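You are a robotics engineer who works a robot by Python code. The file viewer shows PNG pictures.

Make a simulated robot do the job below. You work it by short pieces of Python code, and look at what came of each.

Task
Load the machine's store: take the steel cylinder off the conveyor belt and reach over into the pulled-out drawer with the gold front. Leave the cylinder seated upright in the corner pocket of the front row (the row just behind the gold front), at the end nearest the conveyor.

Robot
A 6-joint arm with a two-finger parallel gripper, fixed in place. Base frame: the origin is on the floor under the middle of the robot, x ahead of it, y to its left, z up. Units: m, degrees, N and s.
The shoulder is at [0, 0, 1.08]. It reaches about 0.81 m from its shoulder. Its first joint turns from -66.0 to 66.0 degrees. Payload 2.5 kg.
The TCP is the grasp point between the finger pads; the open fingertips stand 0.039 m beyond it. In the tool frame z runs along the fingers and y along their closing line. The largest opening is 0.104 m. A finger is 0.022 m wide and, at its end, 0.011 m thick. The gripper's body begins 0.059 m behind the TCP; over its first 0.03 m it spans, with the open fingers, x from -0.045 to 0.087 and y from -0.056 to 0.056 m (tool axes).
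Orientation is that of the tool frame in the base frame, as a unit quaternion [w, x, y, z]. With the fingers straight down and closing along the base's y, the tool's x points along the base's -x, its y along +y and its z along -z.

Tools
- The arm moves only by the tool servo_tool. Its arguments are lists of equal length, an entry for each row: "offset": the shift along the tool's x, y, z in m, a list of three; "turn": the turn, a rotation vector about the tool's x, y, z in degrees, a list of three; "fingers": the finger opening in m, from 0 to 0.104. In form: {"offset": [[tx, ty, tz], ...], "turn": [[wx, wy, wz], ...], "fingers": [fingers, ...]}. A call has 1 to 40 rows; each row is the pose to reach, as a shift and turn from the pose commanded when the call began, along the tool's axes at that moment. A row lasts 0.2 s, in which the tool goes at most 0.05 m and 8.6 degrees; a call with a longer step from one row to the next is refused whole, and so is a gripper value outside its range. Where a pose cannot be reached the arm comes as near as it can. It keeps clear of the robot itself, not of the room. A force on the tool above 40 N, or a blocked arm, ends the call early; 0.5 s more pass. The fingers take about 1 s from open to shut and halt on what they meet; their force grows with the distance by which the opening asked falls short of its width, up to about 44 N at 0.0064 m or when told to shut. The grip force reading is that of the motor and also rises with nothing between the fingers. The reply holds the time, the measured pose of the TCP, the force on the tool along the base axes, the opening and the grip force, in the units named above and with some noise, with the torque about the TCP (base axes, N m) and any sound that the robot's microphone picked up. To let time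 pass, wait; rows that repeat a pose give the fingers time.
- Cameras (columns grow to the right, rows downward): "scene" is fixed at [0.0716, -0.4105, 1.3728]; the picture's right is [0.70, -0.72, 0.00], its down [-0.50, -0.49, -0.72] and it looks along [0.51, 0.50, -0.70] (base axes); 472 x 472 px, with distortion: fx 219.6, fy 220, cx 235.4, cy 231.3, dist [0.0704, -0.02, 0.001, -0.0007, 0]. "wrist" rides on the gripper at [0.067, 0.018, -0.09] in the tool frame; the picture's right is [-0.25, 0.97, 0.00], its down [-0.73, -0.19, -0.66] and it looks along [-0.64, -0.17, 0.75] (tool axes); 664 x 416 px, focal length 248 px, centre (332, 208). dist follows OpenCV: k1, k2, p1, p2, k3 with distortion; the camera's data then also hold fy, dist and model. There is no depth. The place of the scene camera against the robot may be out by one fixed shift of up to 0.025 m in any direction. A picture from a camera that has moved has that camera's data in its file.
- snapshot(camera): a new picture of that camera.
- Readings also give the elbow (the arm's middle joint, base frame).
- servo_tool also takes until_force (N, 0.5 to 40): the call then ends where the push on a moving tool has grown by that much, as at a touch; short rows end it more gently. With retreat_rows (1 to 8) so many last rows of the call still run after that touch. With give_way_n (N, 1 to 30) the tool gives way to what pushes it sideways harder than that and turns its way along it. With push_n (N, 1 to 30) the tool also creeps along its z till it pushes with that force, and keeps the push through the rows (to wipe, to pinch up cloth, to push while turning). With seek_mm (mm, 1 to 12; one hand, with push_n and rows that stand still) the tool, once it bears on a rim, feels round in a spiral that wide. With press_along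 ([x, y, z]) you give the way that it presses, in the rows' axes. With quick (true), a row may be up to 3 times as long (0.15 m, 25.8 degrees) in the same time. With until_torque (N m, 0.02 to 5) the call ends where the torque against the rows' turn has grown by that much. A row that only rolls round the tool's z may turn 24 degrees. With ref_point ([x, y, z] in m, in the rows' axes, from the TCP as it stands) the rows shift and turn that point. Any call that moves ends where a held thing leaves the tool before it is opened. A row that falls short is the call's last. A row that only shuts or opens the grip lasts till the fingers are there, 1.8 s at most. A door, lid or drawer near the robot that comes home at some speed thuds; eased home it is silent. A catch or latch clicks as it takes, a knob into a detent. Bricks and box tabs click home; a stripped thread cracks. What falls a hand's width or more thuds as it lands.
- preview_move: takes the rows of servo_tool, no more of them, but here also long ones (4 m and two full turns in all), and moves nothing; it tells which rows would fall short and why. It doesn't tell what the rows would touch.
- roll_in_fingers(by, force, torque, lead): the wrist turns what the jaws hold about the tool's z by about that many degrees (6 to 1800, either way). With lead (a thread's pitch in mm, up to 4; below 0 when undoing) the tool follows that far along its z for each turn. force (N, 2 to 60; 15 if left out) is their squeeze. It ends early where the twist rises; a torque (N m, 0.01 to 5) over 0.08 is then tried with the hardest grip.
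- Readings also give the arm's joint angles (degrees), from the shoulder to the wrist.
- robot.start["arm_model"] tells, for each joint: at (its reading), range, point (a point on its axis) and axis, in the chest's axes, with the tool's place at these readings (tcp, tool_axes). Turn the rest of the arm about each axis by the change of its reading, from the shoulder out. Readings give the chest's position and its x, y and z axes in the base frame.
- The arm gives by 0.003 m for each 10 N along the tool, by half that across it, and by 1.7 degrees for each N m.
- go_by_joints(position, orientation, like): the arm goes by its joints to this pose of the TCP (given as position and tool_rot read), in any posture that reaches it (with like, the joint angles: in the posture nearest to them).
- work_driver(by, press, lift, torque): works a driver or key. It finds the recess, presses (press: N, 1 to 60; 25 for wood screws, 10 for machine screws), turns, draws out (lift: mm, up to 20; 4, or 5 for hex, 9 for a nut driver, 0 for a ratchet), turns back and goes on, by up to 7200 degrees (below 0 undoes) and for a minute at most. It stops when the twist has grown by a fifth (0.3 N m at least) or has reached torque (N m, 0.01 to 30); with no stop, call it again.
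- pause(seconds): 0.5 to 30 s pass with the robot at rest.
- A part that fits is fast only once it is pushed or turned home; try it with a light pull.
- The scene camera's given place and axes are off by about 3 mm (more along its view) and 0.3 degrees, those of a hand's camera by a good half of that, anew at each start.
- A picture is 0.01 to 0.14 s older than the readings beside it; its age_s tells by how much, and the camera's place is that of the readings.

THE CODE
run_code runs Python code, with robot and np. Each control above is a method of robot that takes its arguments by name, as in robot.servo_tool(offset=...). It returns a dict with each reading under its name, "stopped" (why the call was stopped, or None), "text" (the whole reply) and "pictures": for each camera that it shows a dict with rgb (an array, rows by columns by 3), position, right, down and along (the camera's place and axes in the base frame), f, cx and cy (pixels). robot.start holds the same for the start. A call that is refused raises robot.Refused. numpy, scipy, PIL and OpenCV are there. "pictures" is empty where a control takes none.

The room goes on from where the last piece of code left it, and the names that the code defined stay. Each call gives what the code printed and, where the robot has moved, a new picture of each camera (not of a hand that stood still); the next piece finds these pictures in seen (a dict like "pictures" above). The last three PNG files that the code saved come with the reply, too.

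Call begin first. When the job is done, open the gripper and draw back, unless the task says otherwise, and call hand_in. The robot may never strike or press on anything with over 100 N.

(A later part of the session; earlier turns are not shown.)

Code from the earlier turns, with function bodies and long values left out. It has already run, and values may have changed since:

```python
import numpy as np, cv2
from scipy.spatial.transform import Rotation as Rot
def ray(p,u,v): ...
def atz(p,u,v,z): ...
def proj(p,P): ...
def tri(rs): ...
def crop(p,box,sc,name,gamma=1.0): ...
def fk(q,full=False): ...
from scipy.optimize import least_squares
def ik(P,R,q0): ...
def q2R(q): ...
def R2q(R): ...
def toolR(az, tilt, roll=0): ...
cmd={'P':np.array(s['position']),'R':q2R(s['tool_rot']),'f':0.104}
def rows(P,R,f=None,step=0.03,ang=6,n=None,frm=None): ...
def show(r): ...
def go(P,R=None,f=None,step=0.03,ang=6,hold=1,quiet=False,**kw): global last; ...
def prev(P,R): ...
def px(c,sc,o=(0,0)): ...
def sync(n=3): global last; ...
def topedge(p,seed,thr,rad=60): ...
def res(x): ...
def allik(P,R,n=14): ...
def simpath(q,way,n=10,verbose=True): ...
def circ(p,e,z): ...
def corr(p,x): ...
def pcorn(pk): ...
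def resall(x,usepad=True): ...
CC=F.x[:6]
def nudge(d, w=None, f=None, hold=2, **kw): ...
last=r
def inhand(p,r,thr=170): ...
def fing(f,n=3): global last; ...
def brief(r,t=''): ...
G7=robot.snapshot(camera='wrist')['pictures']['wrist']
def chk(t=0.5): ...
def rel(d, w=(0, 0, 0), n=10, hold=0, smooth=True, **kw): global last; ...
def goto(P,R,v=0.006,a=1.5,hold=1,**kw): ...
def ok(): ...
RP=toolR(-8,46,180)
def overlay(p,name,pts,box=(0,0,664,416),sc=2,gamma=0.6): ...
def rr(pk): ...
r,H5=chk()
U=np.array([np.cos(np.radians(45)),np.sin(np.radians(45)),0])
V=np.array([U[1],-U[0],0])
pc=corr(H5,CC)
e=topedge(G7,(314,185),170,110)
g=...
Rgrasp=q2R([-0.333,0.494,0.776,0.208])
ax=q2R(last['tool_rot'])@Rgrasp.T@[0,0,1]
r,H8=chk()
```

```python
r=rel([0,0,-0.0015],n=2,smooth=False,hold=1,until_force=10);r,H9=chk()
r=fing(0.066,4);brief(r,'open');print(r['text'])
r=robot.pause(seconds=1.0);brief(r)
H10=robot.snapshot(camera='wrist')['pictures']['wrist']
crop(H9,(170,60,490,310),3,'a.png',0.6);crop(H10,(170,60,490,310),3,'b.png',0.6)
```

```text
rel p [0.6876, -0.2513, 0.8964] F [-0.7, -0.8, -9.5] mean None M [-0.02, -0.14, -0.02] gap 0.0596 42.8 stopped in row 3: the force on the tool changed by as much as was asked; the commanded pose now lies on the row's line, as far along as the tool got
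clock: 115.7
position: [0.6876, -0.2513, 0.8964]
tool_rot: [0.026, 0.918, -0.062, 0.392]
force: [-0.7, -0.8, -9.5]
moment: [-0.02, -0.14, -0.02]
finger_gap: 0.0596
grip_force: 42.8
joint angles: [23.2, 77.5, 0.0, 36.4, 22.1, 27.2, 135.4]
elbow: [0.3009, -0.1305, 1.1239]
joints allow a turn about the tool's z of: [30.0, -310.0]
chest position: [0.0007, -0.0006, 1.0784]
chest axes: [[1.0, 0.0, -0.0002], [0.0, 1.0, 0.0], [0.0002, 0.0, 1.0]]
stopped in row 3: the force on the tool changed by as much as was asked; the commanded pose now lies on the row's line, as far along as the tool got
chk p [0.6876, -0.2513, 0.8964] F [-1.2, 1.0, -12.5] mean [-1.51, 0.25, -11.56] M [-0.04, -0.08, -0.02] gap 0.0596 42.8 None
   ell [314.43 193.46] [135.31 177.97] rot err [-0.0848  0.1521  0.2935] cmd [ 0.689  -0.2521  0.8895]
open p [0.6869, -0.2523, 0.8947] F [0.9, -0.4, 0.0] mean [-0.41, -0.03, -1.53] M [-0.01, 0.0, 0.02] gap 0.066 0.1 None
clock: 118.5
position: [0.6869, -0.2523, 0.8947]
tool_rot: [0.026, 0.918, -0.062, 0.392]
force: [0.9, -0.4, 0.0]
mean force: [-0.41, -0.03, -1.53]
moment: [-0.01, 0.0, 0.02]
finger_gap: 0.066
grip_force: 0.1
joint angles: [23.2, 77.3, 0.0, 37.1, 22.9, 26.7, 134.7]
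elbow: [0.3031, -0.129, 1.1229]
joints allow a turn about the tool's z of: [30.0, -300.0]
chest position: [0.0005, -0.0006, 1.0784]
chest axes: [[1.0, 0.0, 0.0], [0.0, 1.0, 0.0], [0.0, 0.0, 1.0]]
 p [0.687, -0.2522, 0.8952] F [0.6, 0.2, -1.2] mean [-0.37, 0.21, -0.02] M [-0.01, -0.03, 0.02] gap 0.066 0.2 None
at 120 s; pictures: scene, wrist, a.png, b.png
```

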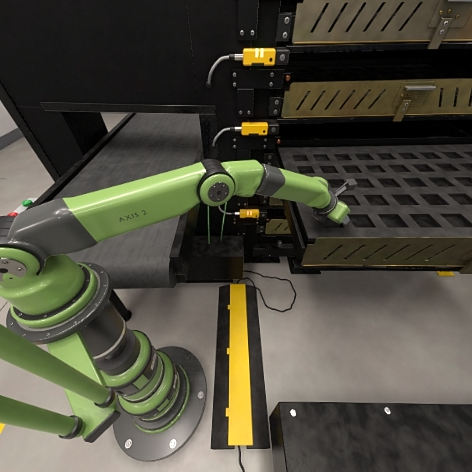

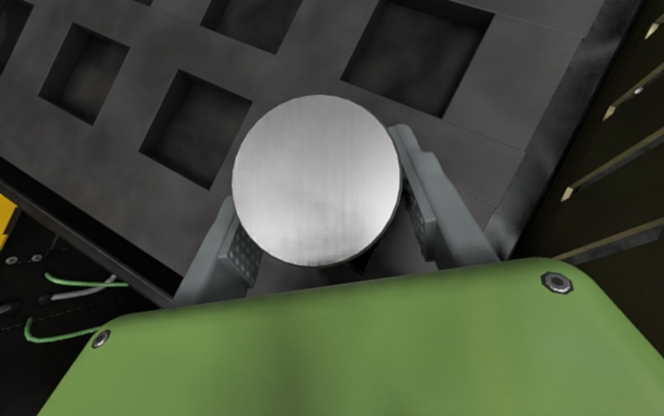

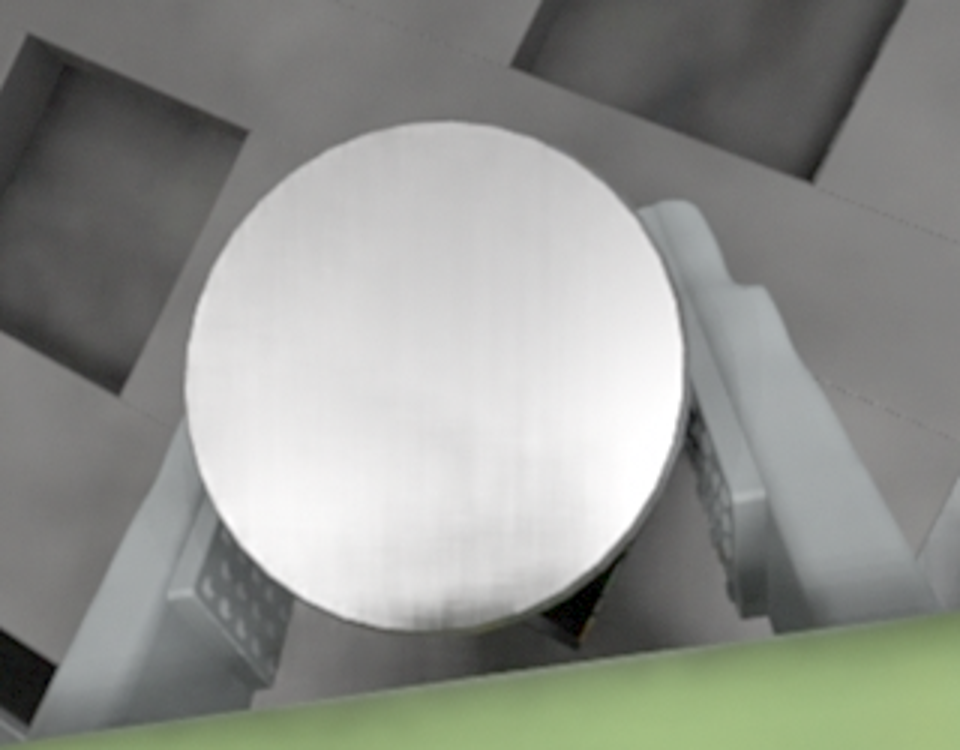

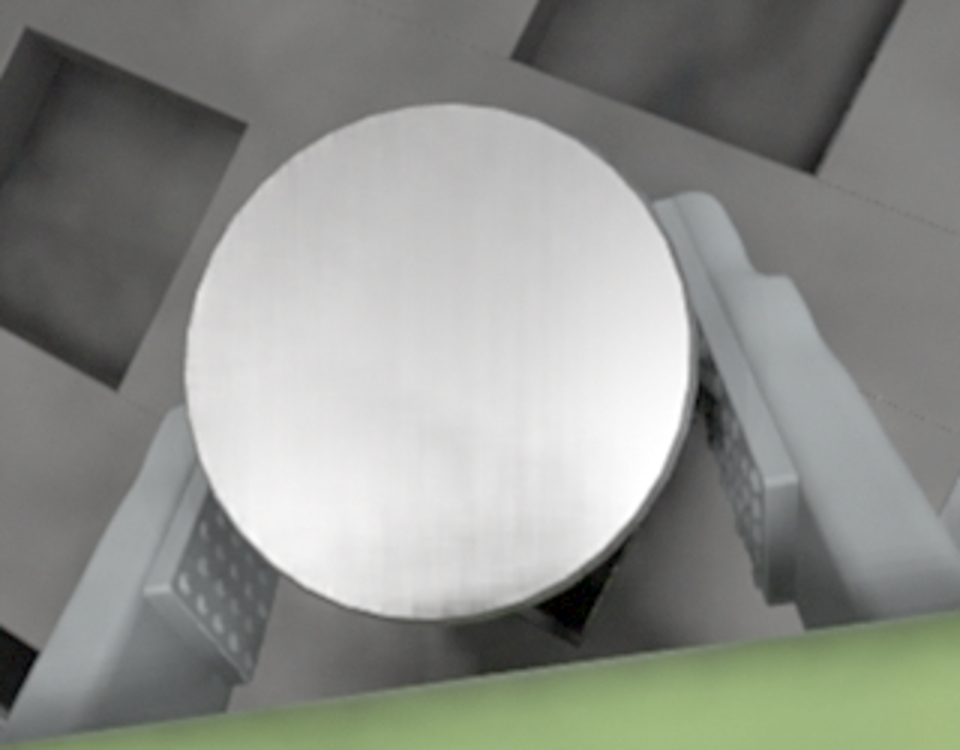

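```python
sync(1)
cmd['f']=0.072;r=rel([0,0,0.005],n=3,hold=1)
r=fing(0.095,3);brief(r)
r=goto(cmd['P']+np.array([-0.02,0.003,0.075]),RP,v=0.006,until_force=5)
r=goto([0.60,-0.20,1.0],RP,v=0.012,hold=2)
K1=robot.snapshot(camera='wrist')['pictures']['wrist']
overlay(K1,'a.png',pcorn(np.array([0.6901,-0.2531,0.8605,45,0.065])),(220,0,540,220),4)
```

```text
sync [ 0.687  -0.2522  0.8951] [0. 0. 0.] [-0.4, 0.6, -0.5]
rel p [0.6885, -0.2508, 0.8995] F [1.1, 1.0, 0.1] mean None M [0.01, -0.02, -0.01] gap 0.0719 0.0 None
 p [0.6884, -0.2508, 0.8997] F [0.6, 0.7, 0.3] mean [0.08, -0.24, -0.06] M [-0.02, -0.02, 0.03] gap 0.0952 0.0 None
rel p [0.6676, -0.2485, 0.9755] F [0.0, -0.6, -0.3] mean None M [-0.01, 0.02, -0.02] gap 0.0952 0.0 None
rel p [0.6017, -0.1995, 0.9985] F [0.2, 0.2, 0.3] mean [-0.14, 0.13, 0.15] M [0.01, 0.01, -0.02] gap 0.0952 0.1 None
at 128 s; pictures: scene, wrist, a.png
```

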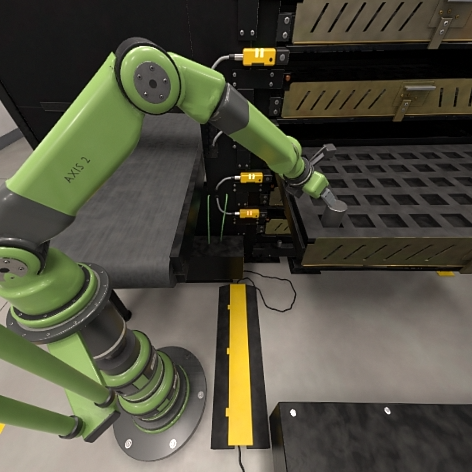

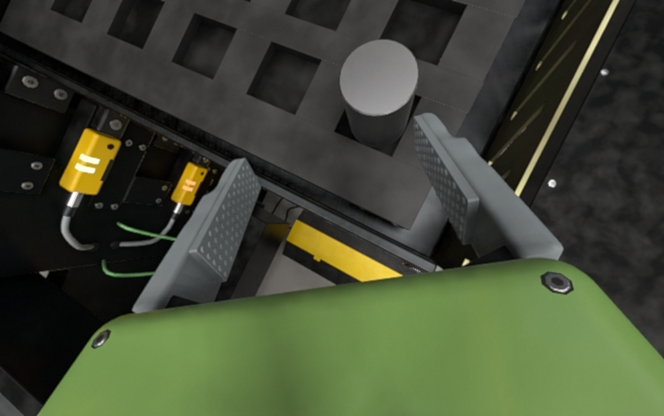

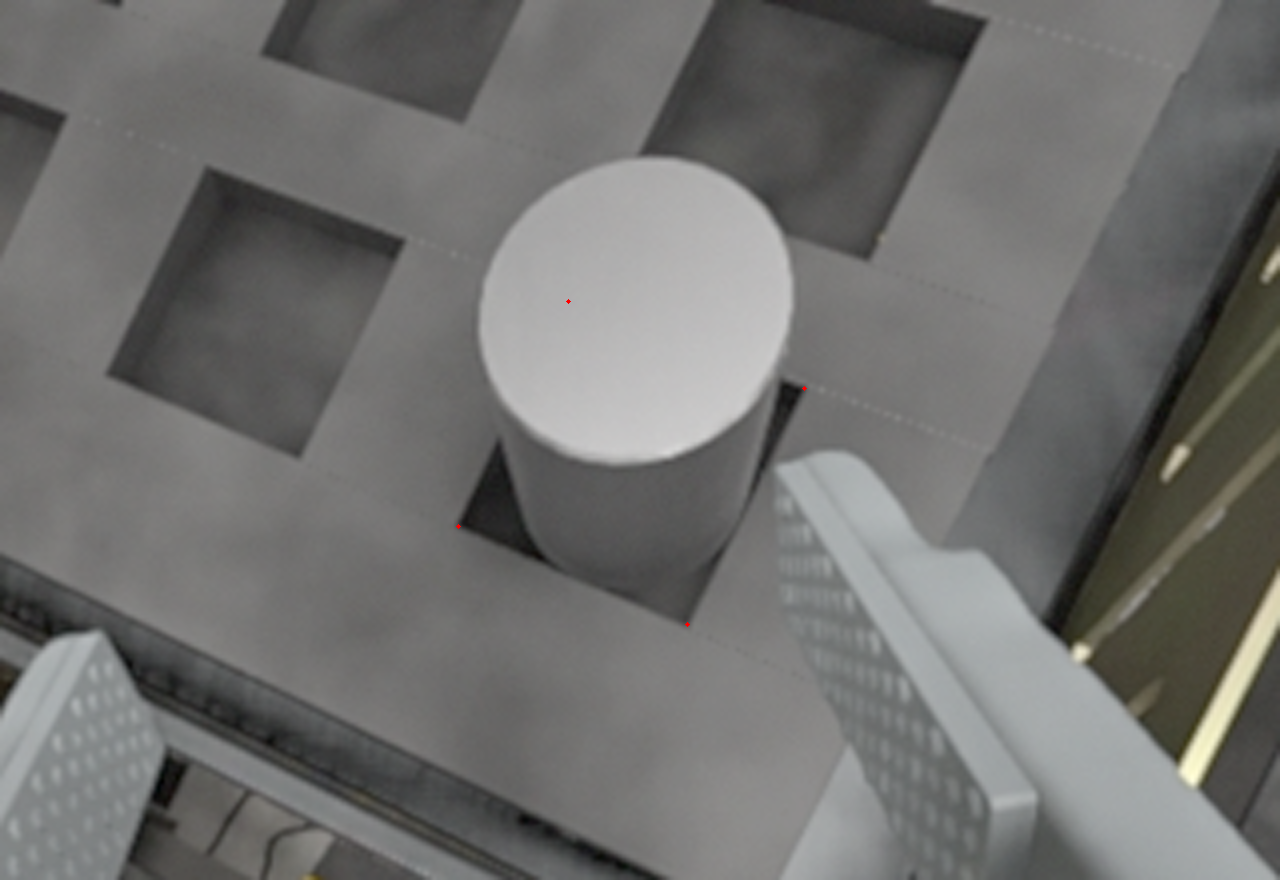

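```python
e=topedge(K1,(379,77),105,60);pc=corr(K1,CC)
g=least_squares(lambda x:[np.hypot(*(atz(pc,u,v,x[2])[:2]-x[:2]))-0.0295 for u,v in e],[0.69,-0.25,0.93],loss='soft_l1',f_scale=0.0003);print('cyl top',g.x,np.std(g.fun))
cmd['f']=0.104
r=goto([0.50,-0.10,1.07],toolR(10,46,180),v=0.015,a=3,hold=2)
r=robot.pause(seconds=2);brief(r)
S1=robot.snapshot(camera='scene')['pictures']['scene']
crop(S1,(260,130,472,290),6,'a.png',0.6)
```

```text
cyl top [ 0.6886 -0.2542  0.9275] 0.00032165362330482624
rel p [0.5028, -0.0986, 1.0696] F [-0.7, -0.3, 0.0] mean [-0.17, 0.52, 0.25] M [0.03, 0.02, 0.0] gap 0.1038 0.1 None
 p [0.5029, -0.0987, 1.0698] F [0.5, 0.8, -0.7] mean [0.08, -0.1, 0.09] M [-0.03, -0.01, -0.01] gap 0.1038 0.0 None
at 133 s; pictures: scene, wrist, a.png
```

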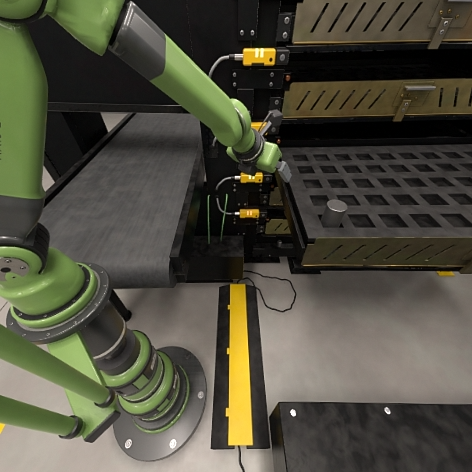

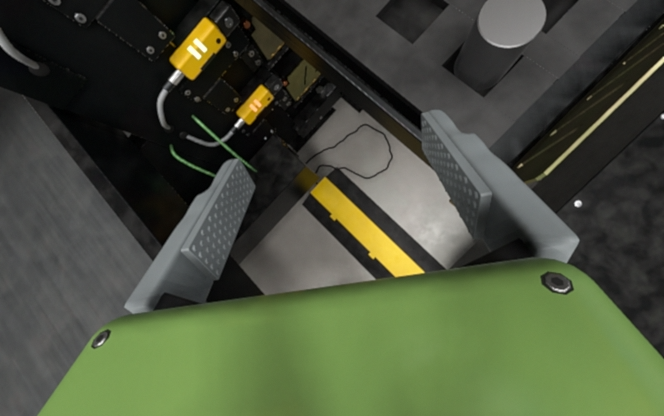

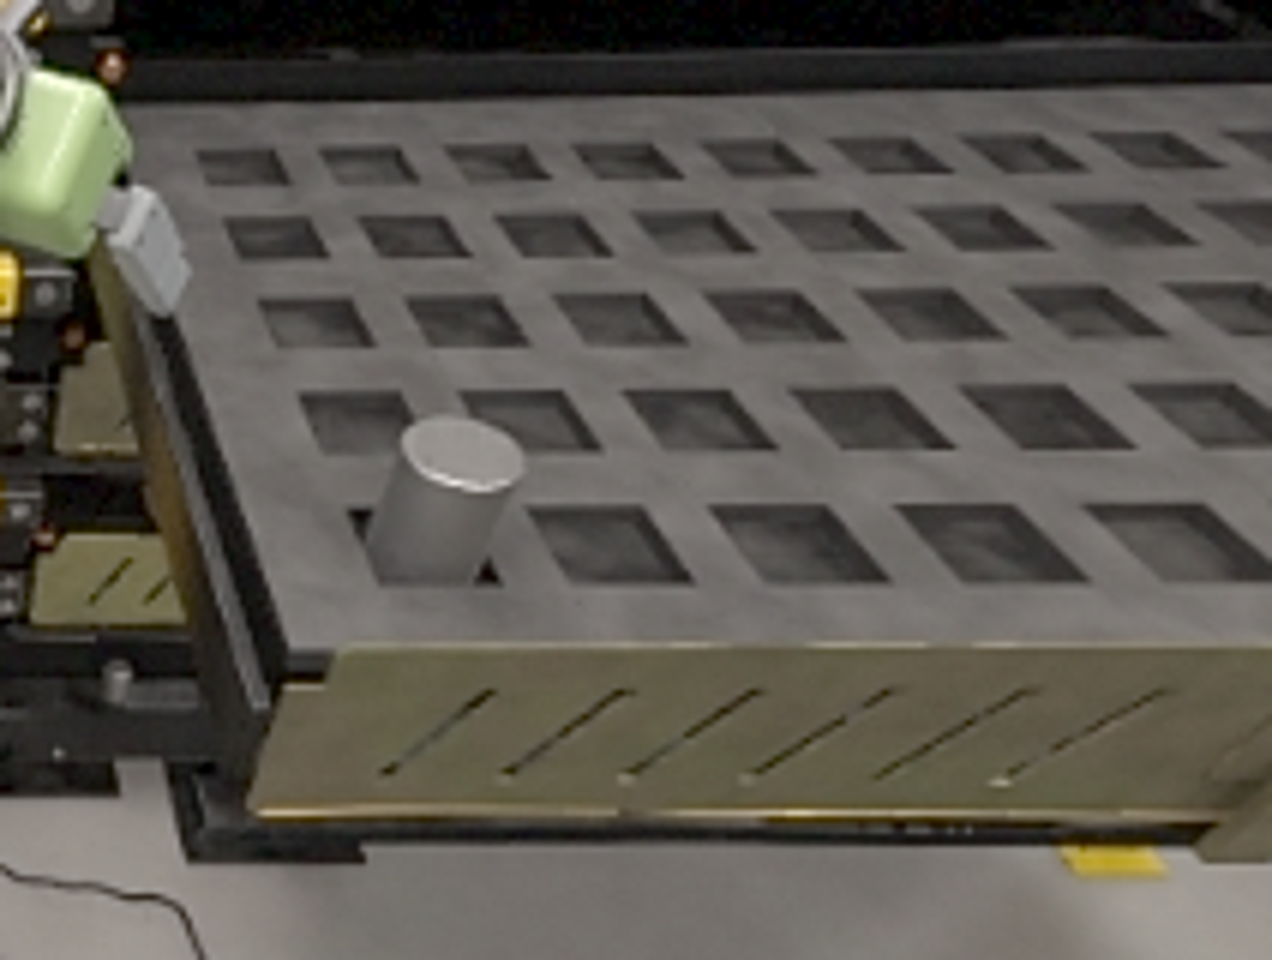

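Request:
hand_in()

```text
Handed in.
```

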